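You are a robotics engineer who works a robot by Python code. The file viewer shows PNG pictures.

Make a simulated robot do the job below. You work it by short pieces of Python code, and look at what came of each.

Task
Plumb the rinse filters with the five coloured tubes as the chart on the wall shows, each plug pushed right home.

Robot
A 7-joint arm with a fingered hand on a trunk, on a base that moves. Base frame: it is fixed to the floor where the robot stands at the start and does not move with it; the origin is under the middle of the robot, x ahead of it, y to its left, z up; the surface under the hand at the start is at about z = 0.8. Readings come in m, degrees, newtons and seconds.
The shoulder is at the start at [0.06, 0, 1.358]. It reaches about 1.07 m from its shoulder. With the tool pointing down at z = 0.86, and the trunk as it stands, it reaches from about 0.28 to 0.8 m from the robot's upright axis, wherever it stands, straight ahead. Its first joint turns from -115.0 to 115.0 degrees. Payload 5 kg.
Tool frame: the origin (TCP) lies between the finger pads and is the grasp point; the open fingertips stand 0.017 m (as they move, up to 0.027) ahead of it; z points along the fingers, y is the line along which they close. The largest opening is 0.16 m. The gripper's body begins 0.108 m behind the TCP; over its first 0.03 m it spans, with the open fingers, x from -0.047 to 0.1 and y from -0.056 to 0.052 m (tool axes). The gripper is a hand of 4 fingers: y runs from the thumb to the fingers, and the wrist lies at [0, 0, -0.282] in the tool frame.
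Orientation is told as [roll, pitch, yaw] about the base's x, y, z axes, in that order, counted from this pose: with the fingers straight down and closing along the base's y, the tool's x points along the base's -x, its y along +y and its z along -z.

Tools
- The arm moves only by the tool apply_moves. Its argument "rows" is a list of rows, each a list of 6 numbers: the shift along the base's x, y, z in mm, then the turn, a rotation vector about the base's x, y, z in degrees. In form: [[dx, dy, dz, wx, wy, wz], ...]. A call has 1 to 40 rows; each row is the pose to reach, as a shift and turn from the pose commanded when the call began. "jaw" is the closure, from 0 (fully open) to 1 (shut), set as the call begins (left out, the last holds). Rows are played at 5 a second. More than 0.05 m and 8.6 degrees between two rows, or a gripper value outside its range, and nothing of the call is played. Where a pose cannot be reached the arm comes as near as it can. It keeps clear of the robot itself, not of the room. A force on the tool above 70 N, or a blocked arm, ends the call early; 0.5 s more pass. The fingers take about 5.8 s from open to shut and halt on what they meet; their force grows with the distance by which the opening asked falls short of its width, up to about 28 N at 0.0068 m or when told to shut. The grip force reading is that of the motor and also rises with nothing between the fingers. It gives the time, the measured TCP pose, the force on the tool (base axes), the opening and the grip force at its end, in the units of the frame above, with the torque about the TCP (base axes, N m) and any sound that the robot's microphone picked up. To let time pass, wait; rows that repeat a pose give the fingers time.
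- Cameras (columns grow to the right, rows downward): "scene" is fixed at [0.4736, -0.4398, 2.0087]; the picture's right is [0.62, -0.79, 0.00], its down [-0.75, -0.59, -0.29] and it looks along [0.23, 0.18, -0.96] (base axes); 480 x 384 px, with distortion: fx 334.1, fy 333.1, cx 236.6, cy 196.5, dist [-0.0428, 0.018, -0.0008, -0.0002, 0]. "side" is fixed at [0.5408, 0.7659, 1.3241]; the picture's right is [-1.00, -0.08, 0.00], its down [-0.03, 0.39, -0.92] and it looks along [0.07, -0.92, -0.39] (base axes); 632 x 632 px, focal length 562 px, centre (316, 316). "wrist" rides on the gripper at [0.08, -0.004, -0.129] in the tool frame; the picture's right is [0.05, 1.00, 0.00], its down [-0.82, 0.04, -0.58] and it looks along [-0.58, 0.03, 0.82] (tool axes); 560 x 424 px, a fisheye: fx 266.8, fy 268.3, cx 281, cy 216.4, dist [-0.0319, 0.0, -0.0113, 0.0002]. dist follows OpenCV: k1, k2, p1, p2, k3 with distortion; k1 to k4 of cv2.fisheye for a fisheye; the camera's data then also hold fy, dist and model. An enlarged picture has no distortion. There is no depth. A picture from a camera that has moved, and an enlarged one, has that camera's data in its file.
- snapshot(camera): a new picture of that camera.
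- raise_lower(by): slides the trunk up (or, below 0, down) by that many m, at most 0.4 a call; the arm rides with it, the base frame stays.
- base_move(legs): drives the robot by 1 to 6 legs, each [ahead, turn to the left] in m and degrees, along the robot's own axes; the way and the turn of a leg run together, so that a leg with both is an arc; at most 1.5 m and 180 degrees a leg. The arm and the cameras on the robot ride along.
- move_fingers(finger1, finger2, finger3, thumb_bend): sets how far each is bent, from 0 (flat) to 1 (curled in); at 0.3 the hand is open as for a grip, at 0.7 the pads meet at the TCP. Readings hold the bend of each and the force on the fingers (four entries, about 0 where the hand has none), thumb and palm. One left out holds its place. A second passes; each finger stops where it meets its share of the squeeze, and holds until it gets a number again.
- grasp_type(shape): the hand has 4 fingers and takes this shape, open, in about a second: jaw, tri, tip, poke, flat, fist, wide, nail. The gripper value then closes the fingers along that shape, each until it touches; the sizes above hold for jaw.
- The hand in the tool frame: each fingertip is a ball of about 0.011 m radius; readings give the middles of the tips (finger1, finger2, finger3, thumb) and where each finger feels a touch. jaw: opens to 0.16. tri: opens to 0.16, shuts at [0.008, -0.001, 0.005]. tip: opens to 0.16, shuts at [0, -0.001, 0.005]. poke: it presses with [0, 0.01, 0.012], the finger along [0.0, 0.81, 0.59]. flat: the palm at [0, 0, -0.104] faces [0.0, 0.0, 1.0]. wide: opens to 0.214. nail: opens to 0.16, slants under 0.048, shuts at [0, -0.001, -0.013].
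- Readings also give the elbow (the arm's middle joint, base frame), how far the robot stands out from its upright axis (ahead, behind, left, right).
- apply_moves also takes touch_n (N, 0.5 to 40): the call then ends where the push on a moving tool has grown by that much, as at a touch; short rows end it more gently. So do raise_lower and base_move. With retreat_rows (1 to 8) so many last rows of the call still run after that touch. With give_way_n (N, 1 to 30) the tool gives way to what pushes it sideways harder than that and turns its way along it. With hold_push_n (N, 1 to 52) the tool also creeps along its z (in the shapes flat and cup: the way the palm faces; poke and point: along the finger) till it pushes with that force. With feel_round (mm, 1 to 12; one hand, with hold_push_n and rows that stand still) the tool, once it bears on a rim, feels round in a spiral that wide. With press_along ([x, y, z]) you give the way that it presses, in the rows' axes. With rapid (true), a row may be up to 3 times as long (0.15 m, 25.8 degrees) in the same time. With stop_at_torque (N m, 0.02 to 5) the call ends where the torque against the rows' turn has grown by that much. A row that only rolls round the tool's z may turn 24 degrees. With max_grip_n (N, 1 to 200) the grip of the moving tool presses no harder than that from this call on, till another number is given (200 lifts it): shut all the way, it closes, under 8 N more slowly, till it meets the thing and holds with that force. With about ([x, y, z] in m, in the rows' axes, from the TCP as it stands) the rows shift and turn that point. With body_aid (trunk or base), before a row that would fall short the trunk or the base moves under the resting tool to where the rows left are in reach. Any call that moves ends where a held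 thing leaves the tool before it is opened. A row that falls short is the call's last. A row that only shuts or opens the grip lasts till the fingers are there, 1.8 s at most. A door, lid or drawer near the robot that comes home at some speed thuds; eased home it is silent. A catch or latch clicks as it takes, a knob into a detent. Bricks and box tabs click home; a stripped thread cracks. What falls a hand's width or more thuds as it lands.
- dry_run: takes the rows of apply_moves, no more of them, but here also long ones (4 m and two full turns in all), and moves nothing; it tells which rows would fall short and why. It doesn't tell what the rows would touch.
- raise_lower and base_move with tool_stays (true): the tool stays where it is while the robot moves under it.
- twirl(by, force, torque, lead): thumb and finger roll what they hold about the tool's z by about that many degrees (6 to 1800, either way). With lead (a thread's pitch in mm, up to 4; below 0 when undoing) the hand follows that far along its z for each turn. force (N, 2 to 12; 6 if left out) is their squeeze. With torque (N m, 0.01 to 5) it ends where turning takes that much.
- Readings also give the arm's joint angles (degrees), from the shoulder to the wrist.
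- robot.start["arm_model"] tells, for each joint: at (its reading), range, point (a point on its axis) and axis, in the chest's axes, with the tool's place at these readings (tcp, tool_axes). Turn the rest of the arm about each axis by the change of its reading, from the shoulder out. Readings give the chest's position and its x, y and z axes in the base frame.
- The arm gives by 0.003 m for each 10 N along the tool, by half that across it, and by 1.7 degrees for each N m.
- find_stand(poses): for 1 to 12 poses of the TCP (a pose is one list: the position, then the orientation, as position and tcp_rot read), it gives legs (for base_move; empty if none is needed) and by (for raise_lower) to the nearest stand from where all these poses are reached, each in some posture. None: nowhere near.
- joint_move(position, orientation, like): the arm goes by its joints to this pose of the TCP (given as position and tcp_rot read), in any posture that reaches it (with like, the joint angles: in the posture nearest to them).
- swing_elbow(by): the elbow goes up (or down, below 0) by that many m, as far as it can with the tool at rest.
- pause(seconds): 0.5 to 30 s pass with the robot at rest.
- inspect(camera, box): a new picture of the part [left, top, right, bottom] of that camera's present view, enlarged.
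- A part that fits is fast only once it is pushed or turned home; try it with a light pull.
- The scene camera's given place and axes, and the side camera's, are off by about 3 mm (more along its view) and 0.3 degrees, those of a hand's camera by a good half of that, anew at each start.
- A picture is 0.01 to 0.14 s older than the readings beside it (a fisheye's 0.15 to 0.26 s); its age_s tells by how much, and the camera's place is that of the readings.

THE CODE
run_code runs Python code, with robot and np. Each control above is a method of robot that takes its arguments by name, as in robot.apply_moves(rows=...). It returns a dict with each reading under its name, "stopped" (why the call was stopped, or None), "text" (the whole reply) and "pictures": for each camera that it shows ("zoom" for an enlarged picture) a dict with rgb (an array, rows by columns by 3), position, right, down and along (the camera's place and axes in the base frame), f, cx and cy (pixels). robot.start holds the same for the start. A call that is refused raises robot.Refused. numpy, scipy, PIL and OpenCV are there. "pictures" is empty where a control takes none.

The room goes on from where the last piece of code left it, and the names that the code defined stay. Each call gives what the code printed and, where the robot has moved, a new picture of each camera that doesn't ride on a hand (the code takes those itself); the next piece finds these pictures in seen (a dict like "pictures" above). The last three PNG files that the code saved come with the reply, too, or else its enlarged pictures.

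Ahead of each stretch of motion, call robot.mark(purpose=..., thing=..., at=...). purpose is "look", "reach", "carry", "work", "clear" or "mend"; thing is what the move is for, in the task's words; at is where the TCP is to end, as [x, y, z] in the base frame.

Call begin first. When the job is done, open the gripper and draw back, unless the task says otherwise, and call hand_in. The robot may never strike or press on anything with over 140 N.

Request:
begin()

```text
The code runs in /workdir/runs/start0.
clock: 0.0
position: [0.2626, -0.4256, 1.1544]
tcp_rot: [0.0, -0.1, 0.0]
wrist_force: [0.1, 0.3, 0.7]
torque: [0.01, -0.01, -0.01]
width: 0.16
gripper_force: 0.1
shape: jaw
bend: [0.3, 0.3, 0.3, 0.3]
finger forces: [0.0, 0.0, 0.0, 0.1, 0.1, 0.1]
fingertips: [[0.031, 0.0902, 0.0073], [0.0007, 0.0894, 0.0074], [-0.0301, 0.0893, 0.0073], [-0.0003, -0.0922, 0.0039]]
joint angles: [7.8, 97.1, -105.5, 116.5, 38.3, 136.2, 95.4]
elbow: [0.4389, -0.0904, 1.322]
trunk travel left (down, up): [-0.967, 0.023]
robot x, y, heading: [-0.0007, 0.0017, -0.1]
stands out: [0.516, 0.302, 0.345, 0.534]
chest position: [0.0001, 0.0001, 1.3578]
chest axes: [[1.0, 0.0, -0.0001], [0.0, 1.0, 0.0001], [0.0001, -0.0001, 1.0]]
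at 0 s; pictures: scene, side
```

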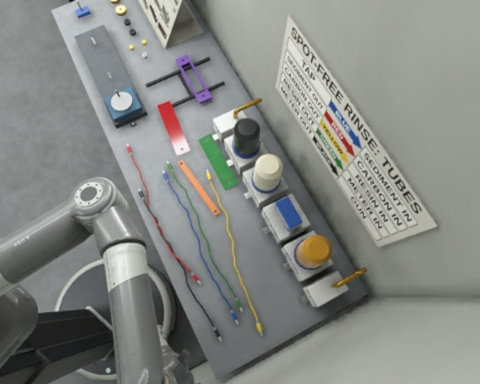

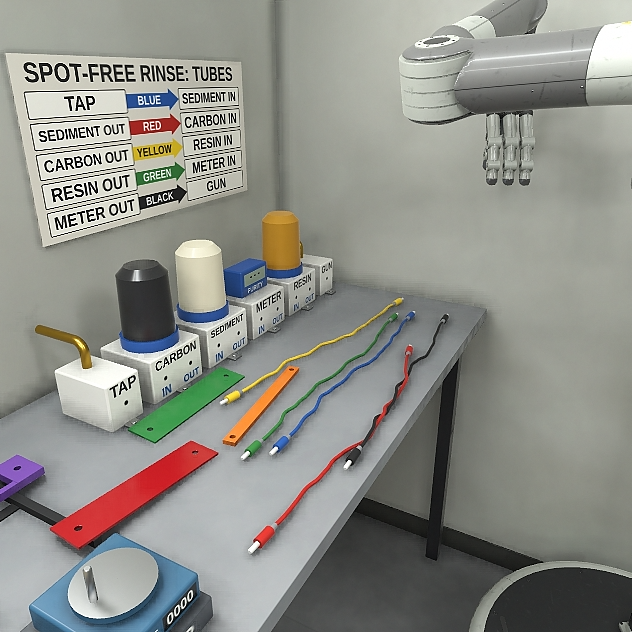

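```python
import json
from PIL import Image
s=robot.start
for k,v in s.items():
    if k not in('pictures','text'): print(k,v)
for k,v in s['pictures'].items():
    print(k,{a:b for a,b in v.items() if a!='rgb'})
r=robot.inspect(camera='side',box=[40,300,200,460]); Z1=r['pictures']['zoom']
print(r['text']); print({a:b for a,b in Z1.items() if a!='rgb'}, Z1['rgb'].shape)
r=robot.inspect(camera='side',box=[190,230,350,390]); Z2=r['pictures']['zoom']
r=robot.inspect(camera='side',box=[0,30,260,290]); Z3=r['pictures']['zoom']
```

```text
stopped None
clock 0.0
position [0.2626, -0.4256, 1.1544]
tcp_rot [0.0, -0.1, 0.0]
wrist_force [0.1, 0.3, 0.7]
torque [0.01, -0.01, -0.01]
width 0.16
gripper_force 0.1
shape jaw
bend [0.3, 0.3, 0.3, 0.3]
finger forces [0.0, 0.0, 0.0, 0.1, 0.1, 0.1]
fingertips [[0.031, 0.0902, 0.0073], [0.0007, 0.0894, 0.0074], [-0.0301, 0.0893, 0.0073], [-0.0003, -0.0922, 0.0039]]
joint angles [7.8, 97.1, -105.5, 116.5, 38.3, 136.2, 95.4]
elbow [0.4389, -0.0904, 1.322]
trunk travel left (down, up) [-0.967, 0.023]
robot x, y, heading [-0.0007, 0.0017, -0.1]
stands out [0.516, 0.302, 0.345, 0.534]
chest position [0.0001, 0.0001, 1.3578]
chest axes [[1.0, 0.0, -0.0001], [0.0, 1.0, 0.0001], [0.0001, -0.0001, 1.0]]
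arm_model {'at': [7.79, 97.07, -105.45, 116.49, 38.3, 136.23, 95.36], 'range': [[-112.0, 112.0], [-18.0, 155.0], [-147.0, 147.0], [2.0, 147.0], [-164.0, 164.0], [-164.0, 164.0], [-172.0, 172.0]], 'point': [[0.0599, 0.0001, -0.0999], [0.0599, 0.0001, 0.0001], [0.174, -0.0155, -0.0142], [0.4364, -0.0899, -0.037], [0.4033, -0.2121, -0.0001], [0.2625, -0.4256, 0.0779], [0.2625, -0.4256, 0.0079]], 'axis': [[0.0001, -0.0001, -1.0], [0.1356, 0.9908, 0.0], [0.9832, -0.1346, -0.123], [-0.1536, -0.248, -0.9565], [-0.5265, -0.7986, 0.2916], [0.0811, -0.8623, -0.4999], [0.0, -0.0003, -1.0]], 'slides': [False, False, False, False, False, False, False], 'tcp': [0.2625, -0.4256, -0.2038], 'tool_axes': [[-1.0, -0.0003, 0.0], [-0.0003, 1.0, -0.0003], [0.0, -0.0003, -1.0]]}
scene {'position': array([ 0.4736, -0.4398,  2.0087]), 'right': array([ 0.6176, -0.7865,  0.    ]), 'down': array([-0.7536, -0.5917, -0.2863]), 'along': array([ 0.2252,  0.1768, -0.9581]), 'f': 334.1, 'cx': 236.6, 'cy': 196.5, 'fy': 333.1, 'dist': array([-0.0428,  0.018 , -0.0008, -0.0002,  0.    ]), 'model': 'radial', 'age_s': 0.107}
wrist {'position': array([ 0.1811, -0.429 ,  1.2802]), 'right': array([-5.270e-02,  9.987e-01,  2.000e-04]), 'down': array([0.8156, 0.0429, 0.5771]), 'along': array([ 0.5763,  0.0306, -0.8167]), 'f': 266.8, 'cx': 281.0, 'cy': 216.4, 'fy': 268.3, 'dist': array([-0.0319,  0.    , -0.0113,  0.0002]), 'model': 'fisheye', 'age_s': 0.211}
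side {'position': array([0.5408, 0.7659, 1.3241]), 'right': array([-0.997 , -0.0768,  0.    ]), 'down': array([-0.03  ,  0.3888, -0.9208]), 'along': array([ 0.0707, -0.9181, -0.39  ]), 'f': 562.5, 'cx': 316.0, 'cy': 316.0, 'age_s': 0.114}
3.95 times; it has an f, cx and cy of its own
{'position': array([0.5408, 0.7659, 1.3241]), 'right': array([-0.997 , -0.0768,  0.    ]), 'down': array([-0.03  ,  0.3888, -0.9208]), 'along': array([ 0.0707, -0.9181, -0.39  ]), 'f': 2221.9, 'cx': 1090.2, 'cy': 63.2, 'age_s': 0.114} (632, 632, 3)
at 0 s; pictures: 002_zoom.png, 003_zoom.png, 004_zoom.png
```

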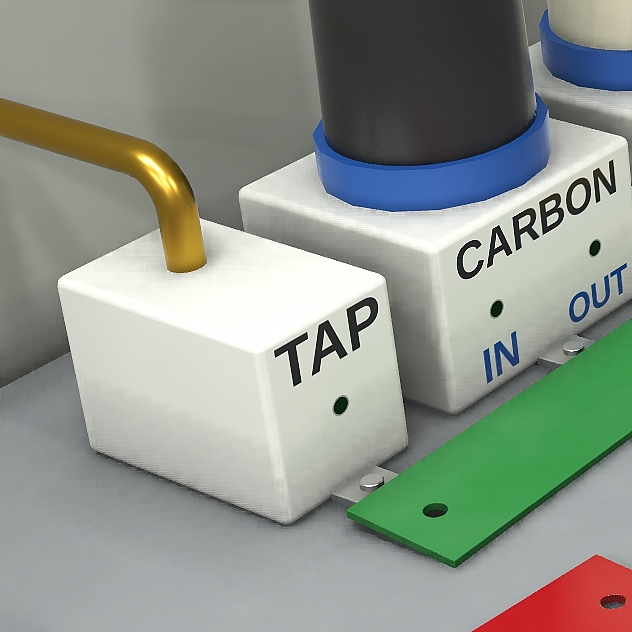

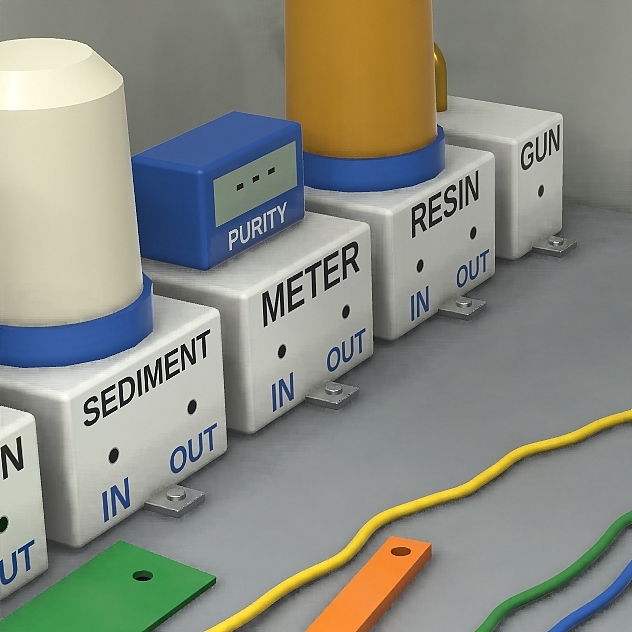

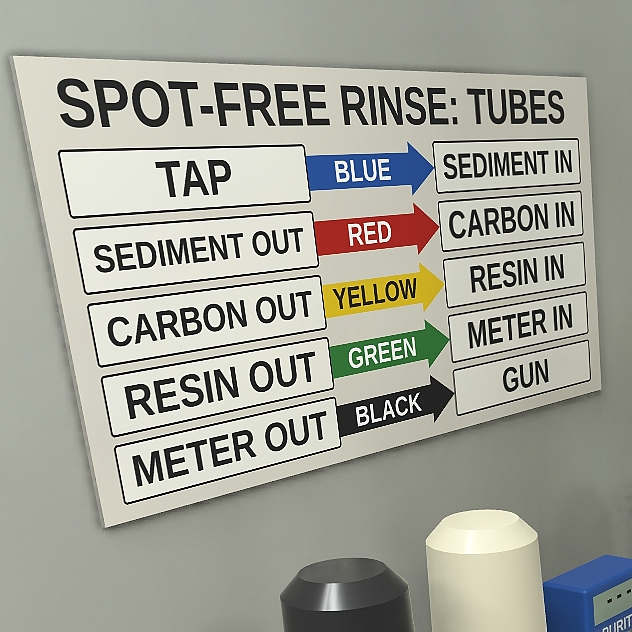

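```python
def zoom(cam,box):
    return robot.inspect(camera=cam,box=box)['pictures']['zoom']
Z4=zoom('side',[205,375,310,480])
Z5=zoom('side',[225,420,375,570])
Z6=zoom('side',[360,275,465,380])
```

```text
at 0 s; pictures: 005_zoom.png, 006_zoom.png, 007_zoom.png
```

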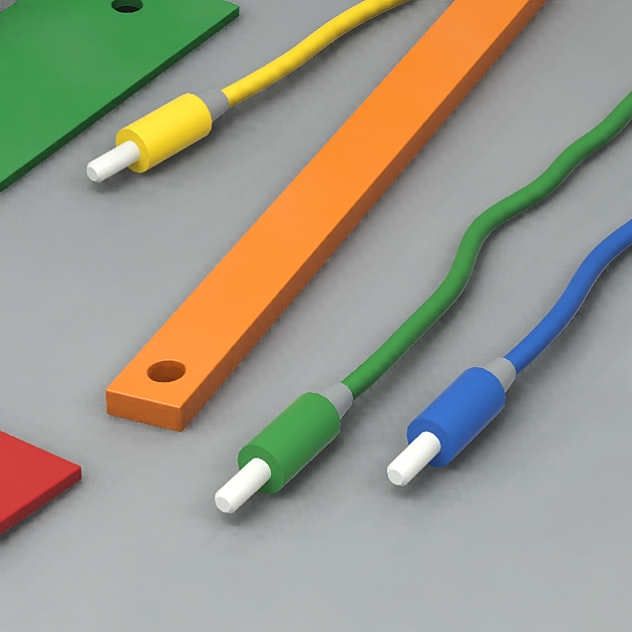

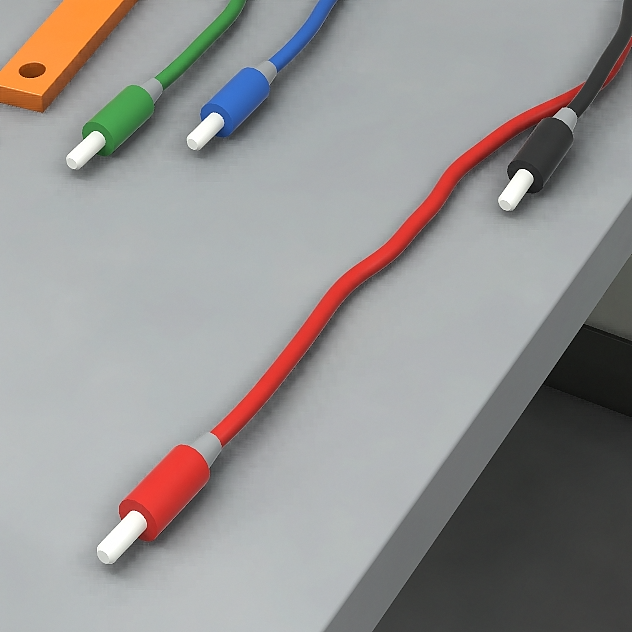

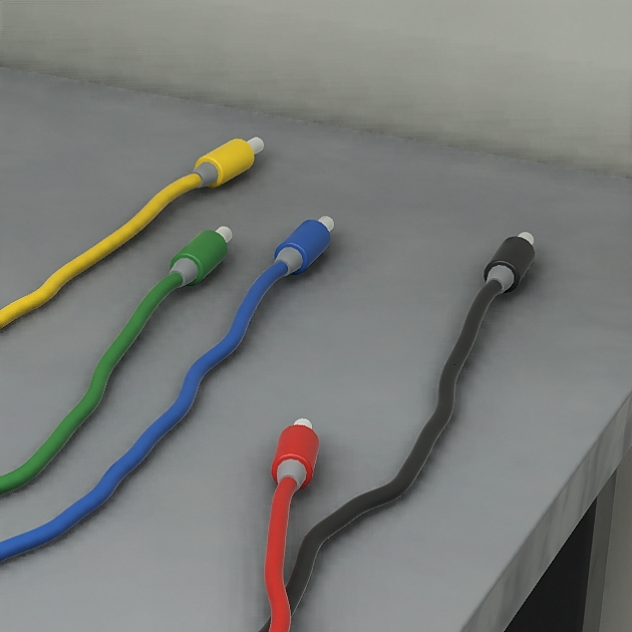

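```python
Z7=zoom('scene',[110,100,290,244])
Z8=zoom('scene',[180,210,360,354])
W0=robot.snapshot(camera='wrist')['pictures']['wrist']
Image.fromarray(Z7['rgb']).resize((960,768),Image.LANCZOS).save('a.png')
Image.fromarray(Z8['rgb']).resize((960,768),Image.LANCZOS).save('b.png')
Image.fromarray(W0['rgb']).resize((1120,848),Image.LANCZOS).save('c.png')
print(Z7['rgb'].shape)
```

```text
(384, 480, 3)
at 0 s; pictures: a.png, b.png, c.png
```

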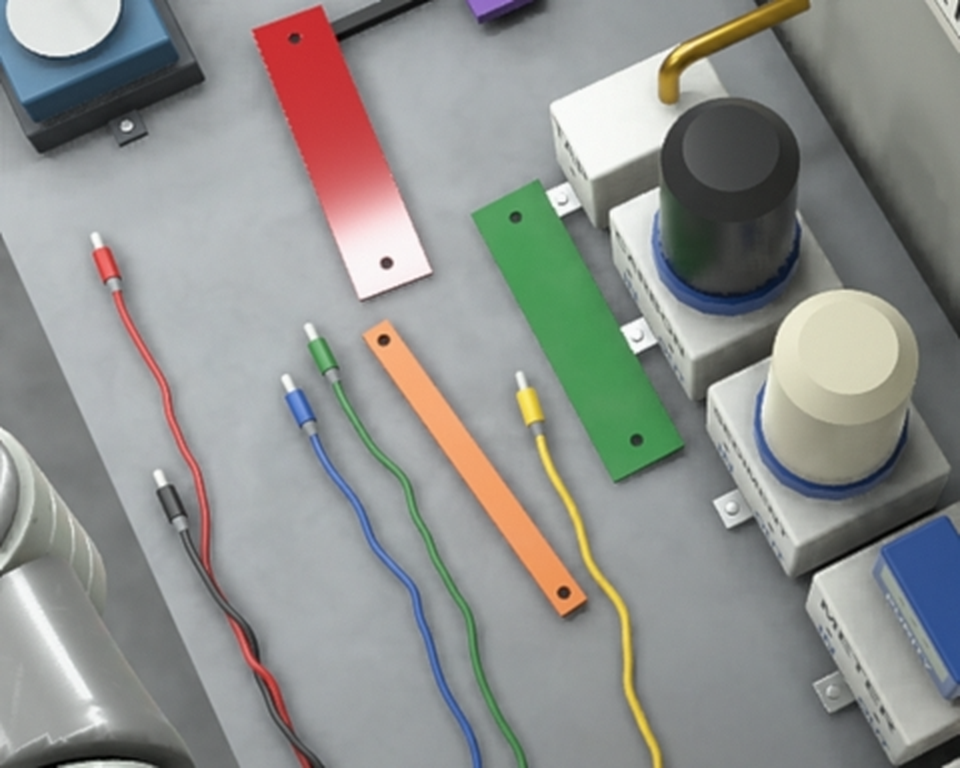

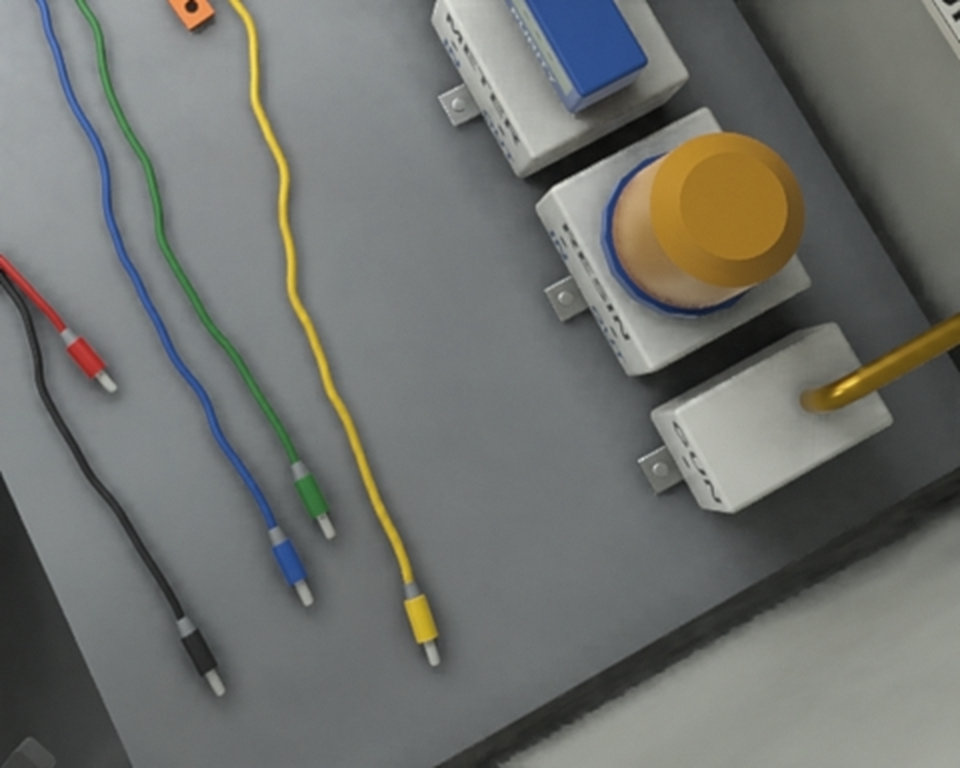

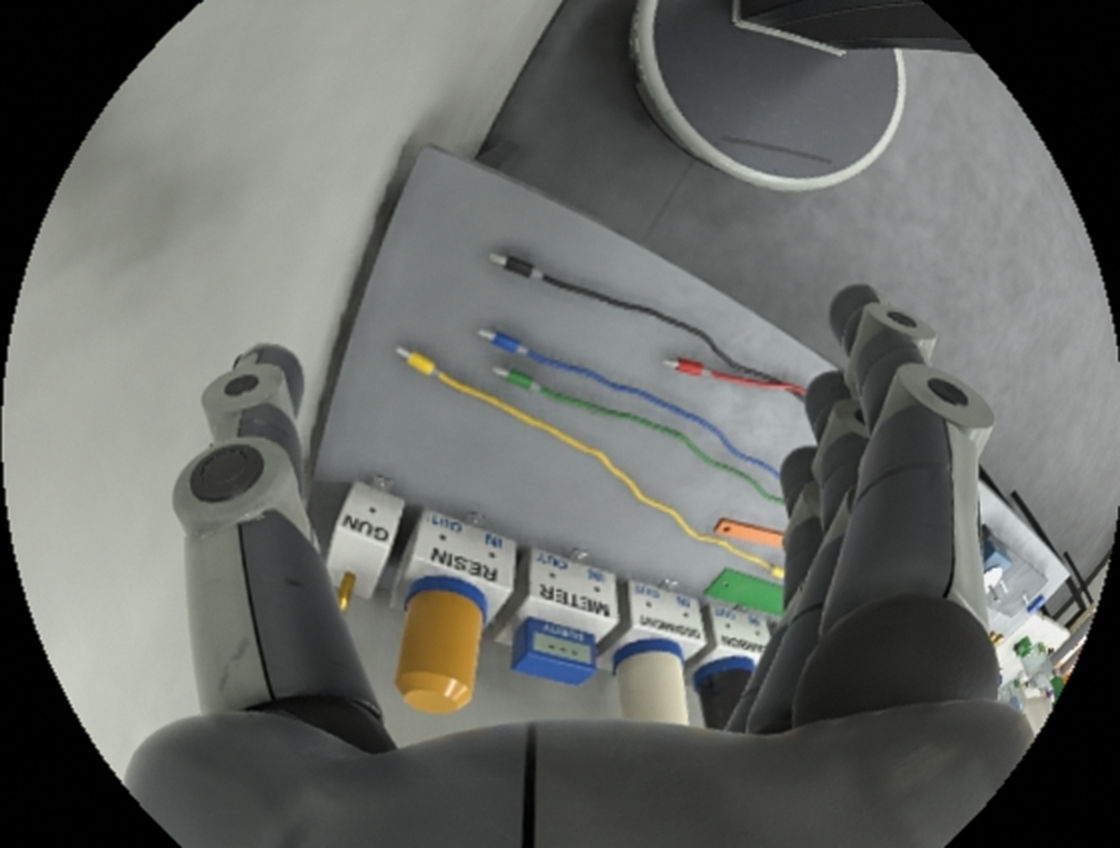

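```python
import cv2
from scipy.spatial.transform import Rotation as Rot
from scipy.optimize import least_squares
np.set_printoptions(precision=4,suppress=True,linewidth=160)
def camR(c): 
    M=np.array([c['right'],c['down'],c['along']],float)
    U,_,Vt=np.linalg.svd(M); return U@Vt
def Kof(c): return np.array([[c['f'],0,c['cx']],[0,c.get('fy',c['f']),c['cy']],[0,0,1.]])
def ray(c,uv):
    p=np.array(uv,float).reshape(1,1,2)
    m=c.get('model')
    if m=='fisheye': n=cv2.fisheye.undistortPoints(p,Kof(c),np.array(c['dist'],float)).ravel()
    elif m=='radial': n=cv2.undistortPoints(p,Kof(c),np.array(c['dist'],float)).ravel()
    else: n=np.array([(uv[0]-c['cx'])/c['f'],(uv[1]-c['cy'])/c.get('fy',c['f'])])
    d=camR(c).T@np.array([n[0],n[1],1.]); return np.array(c['position'],float),d/np.linalg.norm(d)
def proj(c,P):
    P=np.atleast_2d(np.array(P,float)); q=(P-np.array(c['position']))@camR(c).T
    m=c.get('model')
    if m=='fisheye':
        r=np.hypot(q[:,0],q[:,1]); th=np.arctan2(r,q[:,2]); k=c['dist']
        td=th*(1+k[0]*th**2+k[1]*th**4+k[2]*th**6+k[3]*th**8)
        uv=np.c_[c['f']*td*q[:,0]/np.maximum(r,1e-12)+c['cx'],c['fy']*td*q[:,1]/np.maximum(r,1e-12)+c['cy']]
    elif m=='radial': uv=cv2.projectPoints(q.reshape(-1,1,3),np.zeros(3),np.zeros(3),Kof(c),np.array(c['dist'],float))[0].reshape(-1,2)
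    else: uv=np.c_[c['f']*q[:,0]/q[:,2]+c['cx'],c.get('fy',c['f'])*q[:,1]/q[:,2]+c['cy']]
    return uv if len(uv)>1 else uv[0]
def tri(*obs):
    A=np.zeros((3,3));b=np.zeros(3);L=[]
    for c,uv in obs:
        o,d=ray(c,uv);M=np.eye(3)-np.outer(d,d);A+=M;b+=M@o;L.append((o,M))
    P=np.linalg.solve(A,b); return P,np.array([np.linalg.norm(M@(P-o)) for o,M in L])
def onz(c,uv,z):
    o,d=ray(c,uv); return o+d*(z-o[2])/d[2]
h=lambda u,v:(u/2,v/2)
print('bodies')
for n,a,b in [('yelL',(Z4,(165,132)),(Z7,h(529,406))),('grnL',(Z4,(290,441)),(Z7,h(323,356))),('bluL',(Z4,(457,416)),(Z7,h(299,407))),('redL',(Z5,(165,492)),(Z7,h(106,264))),('blkL',(Z5,(541,154)),(Z7,h(171,502))),
  ('yelR',(Z6,(225,163)),(Z8,h(421,619))),('grnR',(Z6,(200,257)),(Z8,h(312,496))),('bluR',(Z6,(303,247)),(Z8,h(290,562))),('redR',(Z6,(296,455)),(Z8,h(86,357))),('blkR',(Z6,(510,264)),(Z8,h(199,652)))]:
    print(n,*tri(a,b))
print('holes')
for n,a,b in [('orange1',(Z4,(166,371)),(Z7,h(384,340))),('orange2',(Z2,(400,551)),(Z7,h(563,593))),('green1',(Z1,(435,510)),(Z7,h(515,217))),('green2',(Z2,(143,576)),(Z7,h(636,440))),
 ('screwTAP',(Z1,(372,481)),(Z7,h(563,200))),('screwC',(Z1,(574,345)),(Z7,h(638,335))),('screwS',(Z2,(176,493)),(Z7,h(733,509))),('screwM',(Z2,(334,388)),(Z8,h(458,104))),('screwR',(Z2,(464,302)),(Z8,h(565,298))),('screwG',(Z2,(557,240)),(Z8,h(659,469)))]:
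    print(n,*tri(a,b))
print('ports')
for n,a,b in [('gun',(Z2,(541,191)),(W0,h(373,510))),('Rout',(Z2,(473,233)),(W0,h(441,539))),('Rin',(Z2,(420,266)),(W0,h(492,555))),('Mout',(Z2,(346,312)),(W0,h(551,577))),('Min',(Z2,(282,351)),(W0,h(595,590))),('Sout',(Z2,(192,407)),(W0,h(648,604))),('Sin',(Z2,(113.5,455)),(W0,h(682,614)))]:
    print(n,*tri(a,b))
Z9=zoom('side',[330,350,435,455])
Z10=zoom('scene',[125,200,205,264])
Image.fromarray(Z9['rgb']).save('a.png')
Image.fromarray(Z10['rgb']).resize((960,768),Image.LANCZOS).save('b.png')
```

```text
bodies
yelL [ 0.7555 -0.0829  0.803 ] [0.0006 0.0006]
grnL [0.6923 0.0613 0.8018] [0.0008 0.0008]
bluL [0.6514 0.0484 0.8025] [0.0009 0.0009]
redL [0.6472 0.2378 0.8011] [0.0014 0.0014]
blkL [0.5399 0.0721 0.8034] [0.0017 0.0017]
yelR [ 0.4387 -0.564   0.804 ] [0.001 0.001]
grnR [ 0.4543 -0.4624  0.804 ] [0.0013 0.0013]
bluR [ 0.4134 -0.4762  0.8037] [0.0013 0.0013]
redR [ 0.4304 -0.2886  0.8048] [0.0015 0.0015]
blkR [ 0.3347 -0.4639  0.8042] [0.0014 0.0014]
holes
orange1 [0.7298 0.0342 0.8021] [0.0005 0.0005]
orange2 [ 0.6626 -0.1909  0.8036] [0.0001 0.0001]
green1 [0.867  0.0225 0.8009] [0.0001 0.0001]
green2 [ 0.7838 -0.16    0.8016] [0.0003 0.0003]
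screwTAP [0.9007 0.0032 0.8003] [0.0003 0.0003]
screwC [ 0.8485 -0.1104  0.8023] [0.0003 0.0003]
screwS [ 0.786  -0.2471  0.8021] [0. 0.]
screwM [ 0.7235 -0.3821  0.8035] [0.0004 0.0004]
screwR [ 0.6614 -0.5186  0.8035] [0.0005 0.0005]
screwG [ 0.6093 -0.6317  0.8045] [0.0007 0.0007]
ports
gun [ 0.6193 -0.6339  0.8375] [0.0006 0.0006]
Rout [ 0.6585 -0.5521  0.8378] [0.0008 0.0008]
Rin [ 0.6846 -0.4901  0.8373] [0.0006 0.0006]
Mout [ 0.7202 -0.4145  0.8378] [0.0007 0.0007]
Min [ 0.7472 -0.3548  0.8372] [0.0001 0.0001]
Sout [ 0.781  -0.2768  0.8367] [0.0012 0.0012]
Sin [ 0.8095 -0.2204  0.835 ] [0.0012 0.0012]
at 0 s; pictures: a.png, b.png
```

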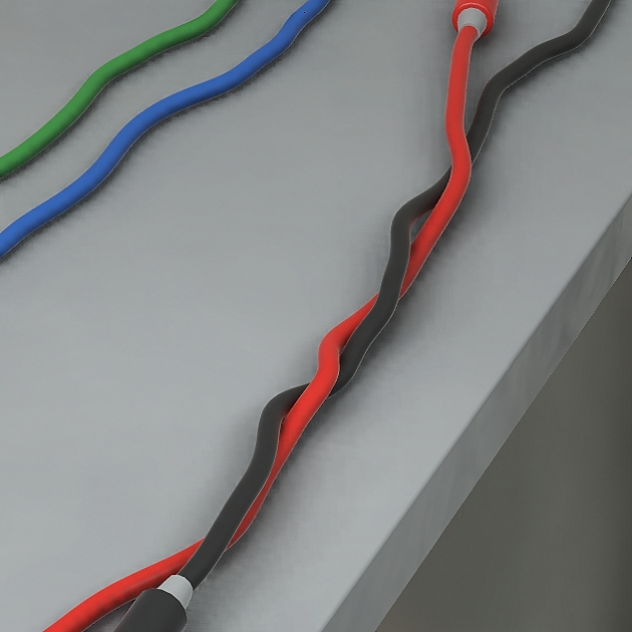

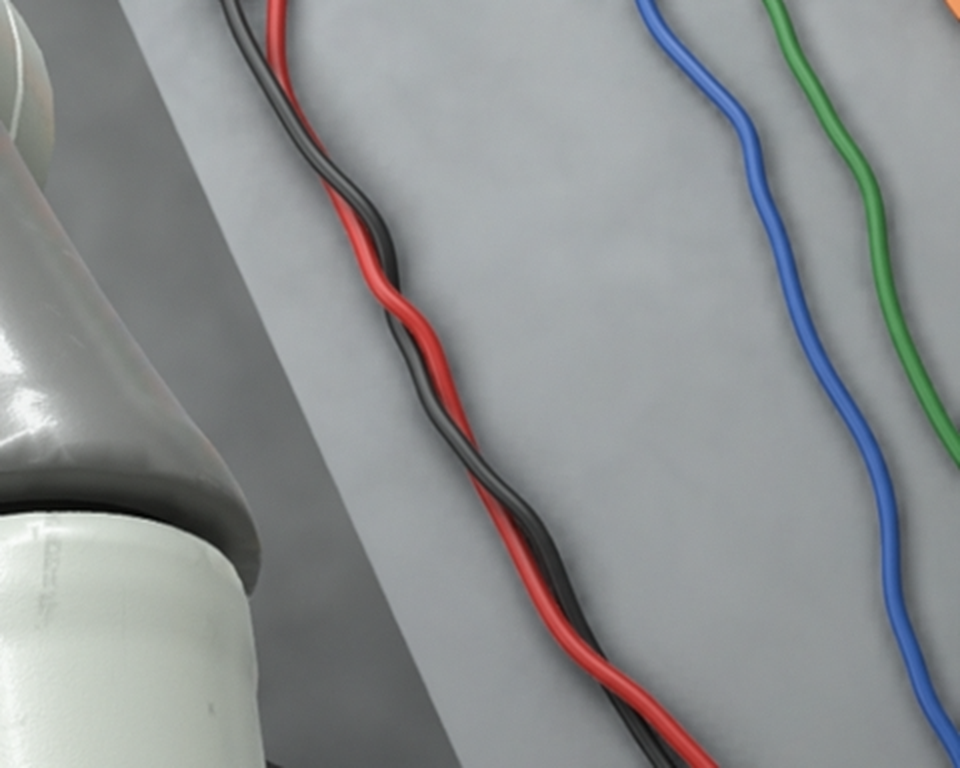

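```python
Z11=zoom('side',[455,90,565,200])
Z12=zoom('side',[235,500,305,570])
Z13=zoom('side',[105,340,210,445])
print({a:b for a,b in Z12.items() if a!='rgb'})
```

```text
{'position': array([0.5408, 0.7659, 1.3241]), 'right': array([-0.997 , -0.0768,  0.    ]), 'down': array([-0.03  ,  0.3888, -0.9208]), 'along': array([ 0.0707, -0.9181, -0.39  ]), 'f': 5078.6, 'cx': 731.3, 'cy': -1661.3, 'age_s': 0.114}
at 0 s; pictures: 013_zoom.png, 014_zoom.png, 015_zoom.png
```

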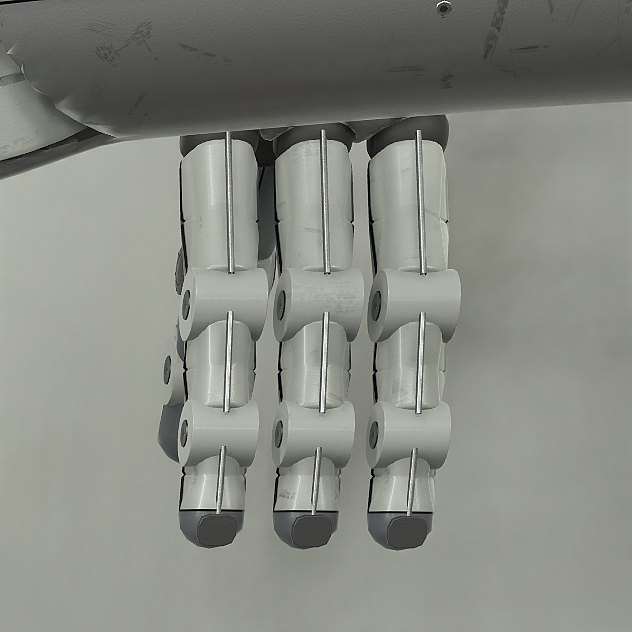

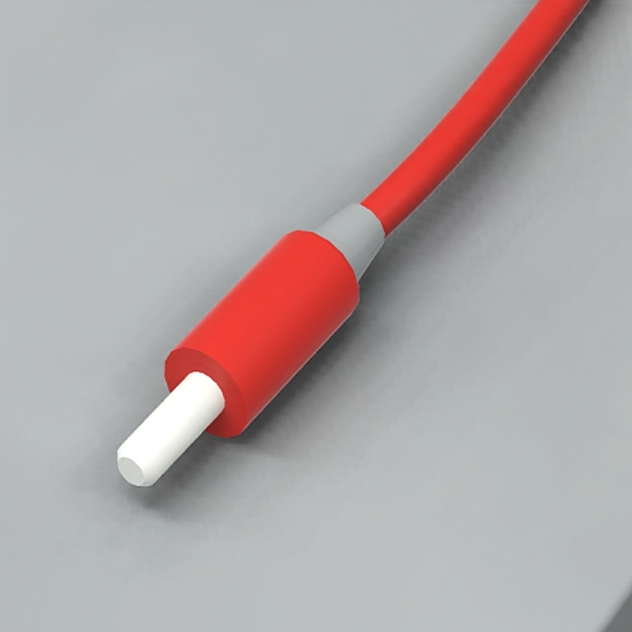

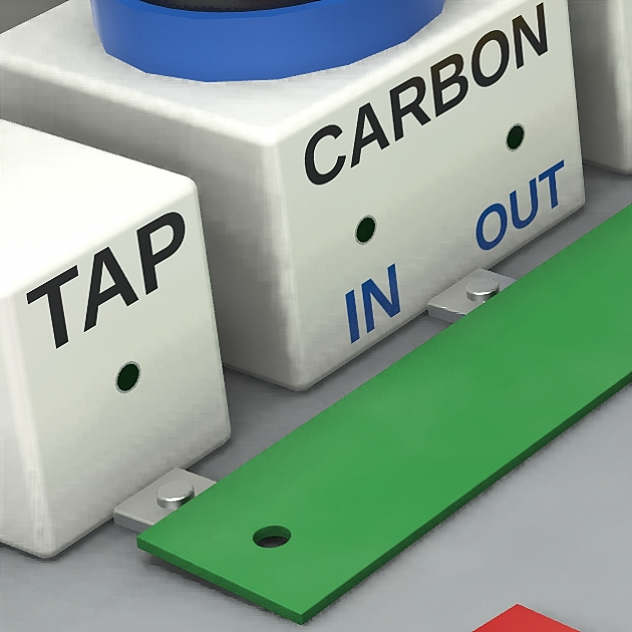

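```python
def darkcent(c,uv,r=16):
    u,v=int(round(uv[0])),int(round(uv[1])); g=c['rgb'].astype(float).mean(2)[v-r:v+r+1,u-r:u+r+1]
    th=(g.min()+np.median(g))/2
    n,lab=cv2.connectedComponents((g<th).astype(np.uint8)); 
    ys,xs=np.nonzero(lab>0); k=lab[ys,xs][np.argmin((ys-r)**2+(xs-r)**2)]
    ys,xs=np.nonzero(lab==k); return (u-r+xs.mean(),v-r+ys.mean())
PN=['tap','Cin','Cout','Sin','Sout','Min','Mout','Rin','Rout','gun']
OBS=[]  # (camname, pic, pointname, uv, sigma_px)
for n,uv in zip(PN[:3],[(127,377),(366,229),(515,138)]): OBS.append(('side',Z13,n,darkcent(Z13,uv,22),0.7))
for n,uv in zip(PN[3:],[(113.5,455),(192,407),(282,351),(346,312),(420,266),(473,233),(541,191)]): OBS.append(('side',Z2,n,darkcent(Z2,uv,11),0.5))
for n,uv in zip(PN[::-1],[(373,510),(441,539),(492,555),(551,577),(595,590),(648,604)]): OBS.append(('wrist',W0,n,(uv[0]/2-.25,uv[1]/2-.25),0.7))
h=lambda u,v:(u/2-.25,v/2-.25)
for n,a,b in [('p_yelL',(Z4,(165,132)),(Z7,h(529,406))),('p_grnL',(Z4,(290,441)),(Z7,h(323,356))),('p_bluL',(Z4,(457,416)),(Z7,h(299,407))),('p_redL',(Z5,(165,492)),(Z7,h(106,264))),('p_blkL',(Z5,(541,154)),(Z7,h(171,502))),
  ('p_yelR',(Z6,(225,163)),(Z8,h(421,619))),('p_grnR',(Z6,(200,257)),(Z8,h(312,496))),('p_bluR',(Z6,(303,247)),(Z8,h(290,562))),('p_redR',(Z6,(296,455)),(Z8,h(86,357))),('p_blkR',(Z6,(510,264)),(Z8,h(199,652))),
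  ('o_1',(Z4,(166,371)),(Z7,h(384,340))),('o_2',(Z2,(400,551)),(Z7,h(563,593))),('g_1',(Z1,(435,510)),(Z7,h(515,217))),('g_2',(Z2,(143,576)),(Z7,h(636,440))),
 ('s_T',(Z1,(372,481)),(Z7,h(563,200))),('s_C',(Z1,(574,345)),(Z7,h(638,335))),('s_S',(Z2,(176,493)),(Z7,h(733,509))),('s_M',(Z2,(334,388)),(Z8,h(458,104))),('s_R',(Z2,(464,302)),(Z8,h(565,298))),('s_G',(Z2,(557,240)),(Z8,h(659,469)))]:
    OBS.append(('side',a[0],n,a[1],1.5)); OBS.append(('scene',b[0],n,b[1],0.6))
def corr(c,d):
    c2=dict(c); M=camR(c); c2['position']=np.array(c['position'])+M.T@d[:3]
    M2=Rot.from_rotvec(d[3:]).as_matrix().T@M; c2['right'],c2['down'],c2['along']=M2; return c2
CAMS=['side','scene','wrist']
def bundle(extra=None):
    names=sorted({o[2] for o in OBS if o[2] not in PN}); groups=sorted({n.split('_')[0] for n in names})
    x0=[0]*18+[np.radians(-24.65),0.827,0.837]+[.378,.287,.222,.138,.074,-.011,-.076,-.16,-.227,-.318]+[0.803]*len(groups)
    for n in names:
        o=[o for o in OBS if o[2]==n][-1]; x0+=list(onz(o[1],o[3],0.803)[:2])
    def unpack(x):
        a=x[18];U=np.array([np.cos(a),np.sin(a),0]);V=np.array([-np.sin(a),np.cos(a),0])
        P={n:U*x[19]+V*x[21+i]+[0,0,x[20]] for i,n in enumerate(PN)}
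        k=31+len(groups)
        for i,n in enumerate(names): P[n]=np.r_[x[k+2*i:k+2*i+2],x[31+groups.index(n.split('_')[0])]]
        return {c:x[6*i:6*i+6] for i,c in enumerate(CAMS)},P
    sg=np.r_[.002,.002,.004,[np.radians(.22)]*3]; sg=np.r_[sg,sg,sg*.6]
    def res(x):
        D,P=unpack(x); r=[x[:18]/sg]
        for cn,c,n,uv,s_ in OBS: r.append((proj(corr(c,D[cn]),P[n])-uv)/s_)
        if extra: r.append(np.array(extra(D,P)))
        return np.concatenate(r)
    S=least_squares(res,np.array(x0,float),x_scale=1e-3)
    D,P=unpack(S.x); sd=np.sqrt(np.diag(np.linalg.inv(S.jac.T@S.jac)))
    print('rms',np.sqrt(np.mean(S.fun**2)),'yaw',np.degrees(S.x[18]),'u,z',S.x[19:21],'sd',sd[19:22]); print('v',S.x[21:31]); print(dict(zip(groups,S.x[31:31+len(groups)].round(4))))
    for c in CAMS: print(c,D[c][:3]*1e3,np.degrees(D[c][3:]))
    return D,P,S.x[18]
DC,PT,A0=bundle()
U=np.array([np.cos(A0),np.sin(A0),0]);V=np.array([-np.sin(A0),np.cos(A0),0]);EZ=np.array([0,0,1.])
TB=np.array([U,V,EZ]); uvz=lambda P:np.array(P)@TB.T; xyz=lambda q:np.array(q)@TB
for n,p in PT.items(): print(n,p,uvz(p))
zp=PT['p_redL'][2]
c=corr(Z12,DC['side'])
tip=onz(c,(131,470),zp); fr=onz(c,(204,393),zp); bk=onz(c,(320,274),zp); cn=onz(c,(368,224),zp)
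print('pin',np.linalg.norm(tip-fr),'body',np.linalg.norm(fr-bk),'cone',np.linalg.norm(bk-cn))
def dline(c,uv,a,b):
    o,d=ray(c,uv); n=np.cross(d,b-a); return (a-o)@n/np.linalg.norm(n)
print('body r',dline(c,(228,294),tip,bk),dline(c,(298,370),tip,bk),'pin r',dline(c,(153,414),tip,bk),dline(c,(186,447),tip,bk))
```

```text
rms 0.3710253899094241 yaw -24.261915486056772 u,z [0.8274 0.837 ] sd [0.0026 0.0025 0.0023]
v [ 0.3767  0.2846  0.2185  0.1343  0.0682 -0.0162 -0.0822 -0.1665 -0.2327 -0.3251]
{'g': np.float64(0.8038), 'o': np.float64(0.8051), 'p': np.float64(0.8051), 's': np.float64(0.8043)}
side [-0.3998  1.0204  2.7152] [ 0.028  -0.005   0.0157]
scene [-0.6761  0.2135 -2.2081] [ 0.0725 -0.1363 -0.0942]
wrist [-0.0457  0.2354 -0.6332] [-0.0419 -0.0059  0.007 ]
tap [0.9091 0.0035 0.837 ] [0.8274 0.3767 0.837 ]
Cin [ 0.8712 -0.0806  0.837 ] [0.8274 0.2846 0.837 ]
Cout [ 0.8441 -0.1408  0.837 ] [0.8274 0.2185 0.837 ]
Sin [ 0.8095 -0.2175  0.837 ] [0.8274 0.1343 0.837 ]
Sout [ 0.7823 -0.2778  0.837 ] [0.8274 0.0682 0.837 ]
Min [ 0.7477 -0.3547  0.837 ] [ 0.8274 -0.0162  0.837 ]
Mout [ 0.7205 -0.4149  0.837 ] [ 0.8274 -0.0822  0.837 ]
Rin [ 0.6859 -0.4918  0.837 ] [ 0.8274 -0.1665  0.837 ]
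Rout [ 0.6587 -0.5521  0.837 ] [ 0.8274 -0.2327  0.837 ]
gun [ 0.6207 -0.6364  0.837 ] [ 0.8274 -0.3251  0.837 ]
g_1 [0.8649 0.0266 0.8038] [0.7776 0.3796 0.8038]
g_2 [ 0.7825 -0.1558  0.8038] [0.7775 0.1795 0.8038]
o_1 [0.7283 0.0384 0.8051] [0.6482 0.3342 0.8051]
o_2 [ 0.6619 -0.1871  0.8051] [0.6803 0.1014 0.8051]
p_blkL [0.539  0.0752 0.8051] [0.4606 0.29   0.8051]
p_blkR [ 0.3348 -0.4612  0.8051] [ 0.4947 -0.2829  0.8051]
p_bluL [0.6502 0.0521 0.8051] [0.5714 0.3147 0.8051]
p_bluR [ 0.4134 -0.473   0.8051] [ 0.5713 -0.2614  0.8051]
p_grnL [0.6908 0.0655 0.8051] [0.6029 0.3436 0.8051]
p_grnR [ 0.4543 -0.4592  0.8051] [ 0.6028 -0.232   0.8051]
p_redL [0.6454 0.2414 0.8051] [0.4892 0.4853 0.8051]
p_redR [ 0.4301 -0.286   0.8051] [ 0.5097 -0.084   0.8051]
p_yelL [ 0.7541 -0.0789  0.8051] [0.7199 0.2379 0.8051]
p_yelR [ 0.4388 -0.5609  0.8051] [ 0.6305 -0.331   0.8051]
s_C [ 0.8469 -0.1064  0.8043] [0.8158 0.251  0.8043]
s_G [ 0.6093 -0.6287  0.8043] [ 0.8138 -0.3228  0.8043]
s_M [ 0.7229 -0.3785  0.8043] [ 0.8145 -0.048   0.8043]
s_R [ 0.661  -0.5151  0.8043] [ 0.8143 -0.198   0.8043]
s_S [ 0.7848 -0.2429  0.8043] [0.8153 0.101  0.8043]
s_T [0.8983 0.0078 0.8043] [0.8157 0.3762 0.8043]
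pin 0.015642089735317593 body 0.02556921335247367 cone 0.011137845065442086
body r 0.006961351789217376 -0.006730256619015527 pin r 0.002989278171131168 -0.003061792504457491
at 0 s; pictures: none, as the robot has not moved
```

```python
AM=robot.start['arm_model']; Q0=np.array(AM['at']); QR=np.array(AM['range']); AP=np.array(AM['point']); AX=np.array(AM['axis']); AX/=np.linalg.norm(AX,axis=1)[:,None]
CH=np.array(robot.start['chest position'])
R0=np.diag([-1.,1,-1])
def fk(q,full=False,ch=None):
    ch=CH if ch is None else ch
    R=np.eye(3);t=np.zeros(3);pts=[];axs=[]
    for i in range(7):
        pts.append(R@AP[i]+t+ch); axs.append(R@AX[i])
        Ri=cv2.Rodrigues(AX[i]*np.radians(q[i]-Q0[i]))[0]; t=t+R@(AP[i]-Ri@AP[i]); R=R@Ri
    p=R@np.array(AM['tcp'])+t+ch; Rt=R@np.array(AM['tool_axes']).T
    return (p,Rt,np.array(pts),np.array(axs)) if full else (p,Rt)
def ik(p,R,q,it=60,ch=None):
    q=np.array(q,float)
    for _ in range(it):
        pc,Rc,pts,axs=fk(q,True,ch); e=np.r_[p-pc,0.3*cv2.Rodrigues(R@Rc.T)[0].ravel()]
        if np.linalg.norm(e)<1e-4: break
        J=np.r_[np.cross(axs,pc-pts).T,0.3*axs.T]
        w=np.clip(np.minimum(q-QR[:,0],QR[:,1]-q)/25,0.02,1)
        dq=w*(J.T@np.linalg.solve((J*w)@J.T+1e-4*np.eye(6),e)); dq*=min(1,0.2/np.abs(dq).max())
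        q=np.clip(q+np.degrees(dq),QR[:,0],QR[:,1])
    return q,np.linalg.norm(e)
def Rtool(yaw,tilt,roll=0):
    # yaw: heading of the pin in the table frame (0 = into the ports)
    return Rot.from_euler('z',np.degrees(A0)+yaw,degrees=True).as_matrix()@Rot.from_euler('x',roll,degrees=True).as_matrix()@Rot.from_euler('y',-tilt,degrees=True).as_matrix()@R0
print(Rtool(0,30).T@TB.T)
ends={'yelL':(Z7,(519.5,373),(538,434)),'grnL':(Z7,(308,324),(335,381)),'bluL':(Z7,(285,375),(311,434)),'redL':(Z7,(94,233),(116,291)),'blkL':(Z7,(157,470),(182,529)),
'yelR':(Z8,(435,665),(410,583)),'grnR':(Z8,(331,538),(297,463)),'bluR':(Z8,(309,604),(275,528)),'redR':(Z8,(114,390),(65,331)),'blkR':(Z8,(221,694),(182,619))}
PL={}
for n,(c,a,b) in ends.items():
    c=corr(c,DC['scene']); a=uvz(onz(c,h(*a),zp)); b=uvz(onz(c,h(*b),zp)); d=a-b
    PL[n]=(uvz(PT['p_'+n]),np.degrees(np.arctan2(d[1],d[0]))); print(n,PL[n],np.linalg.norm(d))
def simpath(q,a,b,n=20,ch=None):
    worst=0
    for s_ in np.linspace(0,1,n+1)[1:]:
        w=np.array(a)*(1-s_)+np.array(b)*s_
        q,e=ik(xyz(w[:3]),Rtool(w[3],w[4]),q,ch=ch); worst=max(worst,e)
    return q,worst
seq=['yelL','Cout','yelR','Rin','grnR','Rout','grnL','Min','bluL','tap','bluR','Sin','blkR','gun','redL','Cin','redR','Sout','blkL','Mout']
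for tilt in (30,45):
    q=Q0.copy(); a=np.r_[uvz(robot.start['position']),-np.degrees(A0),0]
    print('tilt',tilt)
    for n in seq:
        b=np.r_[PL[n][0],PL[n][1],tilt] if n in PL else np.r_[uvz(PT[n])-[.015,0,0],0,tilt]
        q,e=simpath(q,a,b); a=b; print(n,q.round(0),round(e,4),uvz(fk(q,True)[2][3]).round(2))
```

```text
[[-0.866  0.    -0.5  ]
 [ 0.     1.     0.   ]
 [ 0.5   -0.    -0.866]]
yelL (array([0.7199, 0.2379, 0.8051]), np.float64(79.69669968685731)) 0.049483044116652795
grnL (array([0.6029, 0.3436, 0.8051]), np.float64(89.04530887322213)) 0.05027658128446502
bluL (array([0.5714, 0.3147, 0.8051]), np.float64(87.97417966254174)) 0.05064093666200148
redL (array([0.4892, 0.4853, 0.8051]), np.float64(86.32017185712421)) 0.05166619504862408
blkL (array([0.4606, 0.29  , 0.8051]), np.float64(88.51758159114033)) 0.049239891108097095
yelR (array([ 0.6305, -0.331 ,  0.8051]), np.float64(-100.40076029236613)) 0.05148597116451587
grnR (array([ 0.6028, -0.232 ,  0.8051]), np.float64(-92.06844426466544)) 0.05178495353706654
bluR (array([ 0.5713, -0.2614,  0.8051]), np.float64(-91.966083878788)) 0.05145971169079909
redR (array([ 0.5097, -0.084 ,  0.8051]), np.float64(-75.81769381869775)) 0.05149612464026128
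blkR (array([ 0.4947, -0.2829,  0.8051]), np.float64(-87.48711652729915)) 0.051464454295362554
tilt 30
yelL [ -16.  126. -100.   60.  123.  105.  134.] 0.0 [0.32 0.2  1.14]
Cout [ 11.  81.   7.  64. 115. -16. 172.] 0.0018 [0.43 0.12 1.38]
yelR [ 32.  88. -23.  59. 164. -42. 172.] 0.2302 [ 0.44 -0.04  1.34]
Rin [ 57.  84.  26.  64. 125. -13. 113.] 0.2002 [ 0.39 -0.17  1.36]
grnR [ 17.  82. -27.  80. 164. -25. 172.] 0.2137 [0.44 0.06 1.38]
Rout [ 67.  91.  41.  57. 122. -23. 103.] 0.1829 [ 0.36 -0.22  1.32]
grnL [ 45. 102.  59.  79. 116. -38.  57.] 0.0 [ 0.42 -0.08  1.26]
Min [ 54.  88.  42.  72.  80. -30. 163.] 0.0001 [ 0.4  -0.14  1.34]
bluL [ 20.  77.  15.  88.  51.  21. 129.] 0.0 [0.44 0.06 1.41]
tap [ 15. 107.  75.  39.  77. -60. 172.] 0.0001 [0.41 0.12 1.23]
bluR [  53.  155.  147.   87.   12. -121.  172.] 0.2827 [ 0.23 -0.05  1.02]
Sin [ 45. 140. 126.  70.  40. -82. 145.] 0.2646 [ 0.32 -0.04  1.08]
blkR [  64.  155.  147.  107.    9. -125.  172.] 0.3411 [ 0.22 -0.08  1.02]
gun [ 73. 121. 116.  39.  76. -60.  89.] 0.3031 [ 0.31 -0.21  1.17]
redL [ 41. 141.  97.  88.  71. -76.  90.] 0.0001 [ 0.3  -0.01  1.06]
Cin [ 28. 130. 121.  57.  42. -79. 160.] 0.0 [0.36 0.04 1.12]
redR [  11.  155.  147.  138.  -16. -141.  172.] 0.6237 [0.24 0.09 1.02]
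Sout [ 57. 136. 114.  72.  47. -79. 143.] 0.5709 [ 0.31 -0.1   1.09]
blkL [ 85. 145.  76. 108.  78. -87.  76.] 0.0 [ 0.19 -0.14  1.03]
Mout [ 70. 134. 113.  70.  54. -74. 127.] 0.0 [ 0.28 -0.16  1.1 ]
tilt 45
yelL [-11. 123. -87.  57. 126. 107. 121.] 0.0001 [0.34 0.18 1.15]
Cout [-24.  94. -45.  73. 153.  18. 171.] 0.0 [0.33 0.29 1.3 ]
yelR [ 24.  99. -33.  46. 164. -58. 172.] 0.3255 [0.43 0.   1.27]
Rin [  6. 105. -62.  73. 137.  57. 160.] 0.3027 [0.42 0.11 1.24]
grnR [  4.  95. -40.  71. 164. -40. 172.] 0.3316 [0.42 0.14 1.3 ]
Rout [ 14. 107. -65.  67. 135.  60. 160.] 0.2973 [0.42 0.05 1.23]
grnL [-32. 116. -70.  77. 115. 112. 107.] 0.0 [0.27 0.29 1.18]
Min [-10. 100. -55.  81. 144.  46. 163.] 0.0 [0.39 0.21 1.27]
bluL [-38. 122. -72.  85. 118. 121. 104.] 0.0 [0.24 0.29 1.14]
tap [-25.  95. -37.  53. 163.  -7. 172.] 0.0001 [0.32 0.3  1.29]
bluR [  3.  94. -41.  80. 164. -28. 172.] 0.3003 [0.42 0.14 1.3 ]
Sin [-20.  95. -48.  79. 150.  29. 167.] 0.2813 [0.35 0.27 1.3 ]
blkR [ -0.  93. -41. 100. 164.  -3. 172.] 0.2287 [0.42 0.16 1.31]
gun [ 28. 111. -73.  53. 133.  61. 164.] 0.2031 [ 0.41 -0.03  1.21]
redL [-59. 114. -63.  90. 130.  99. 122.] 0.0 [0.13 0.36 1.18]
Cin [-25.  93. -41.  67. 158.   8. 170.] 0.0 [0.33 0.3  1.31]
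redR [-26.  92. -38. 104. 164. -11. 172.] 0.3032 [0.32 0.31 1.32]
Sout [-17.  98. -53.  81. 147.  38. 168.] 0.2836 [0.36 0.25 1.28]
blkL [-65. 143. -69. 105. 137. 136. 111.] 0.0 [0.09 0.24 1.04]
Mout [ -6. 108. -65.  79. 142.  55. 168.] 0.0 [0.39 0.18 1.23]
at 0 s; pictures: none, as the robot has not moved
```

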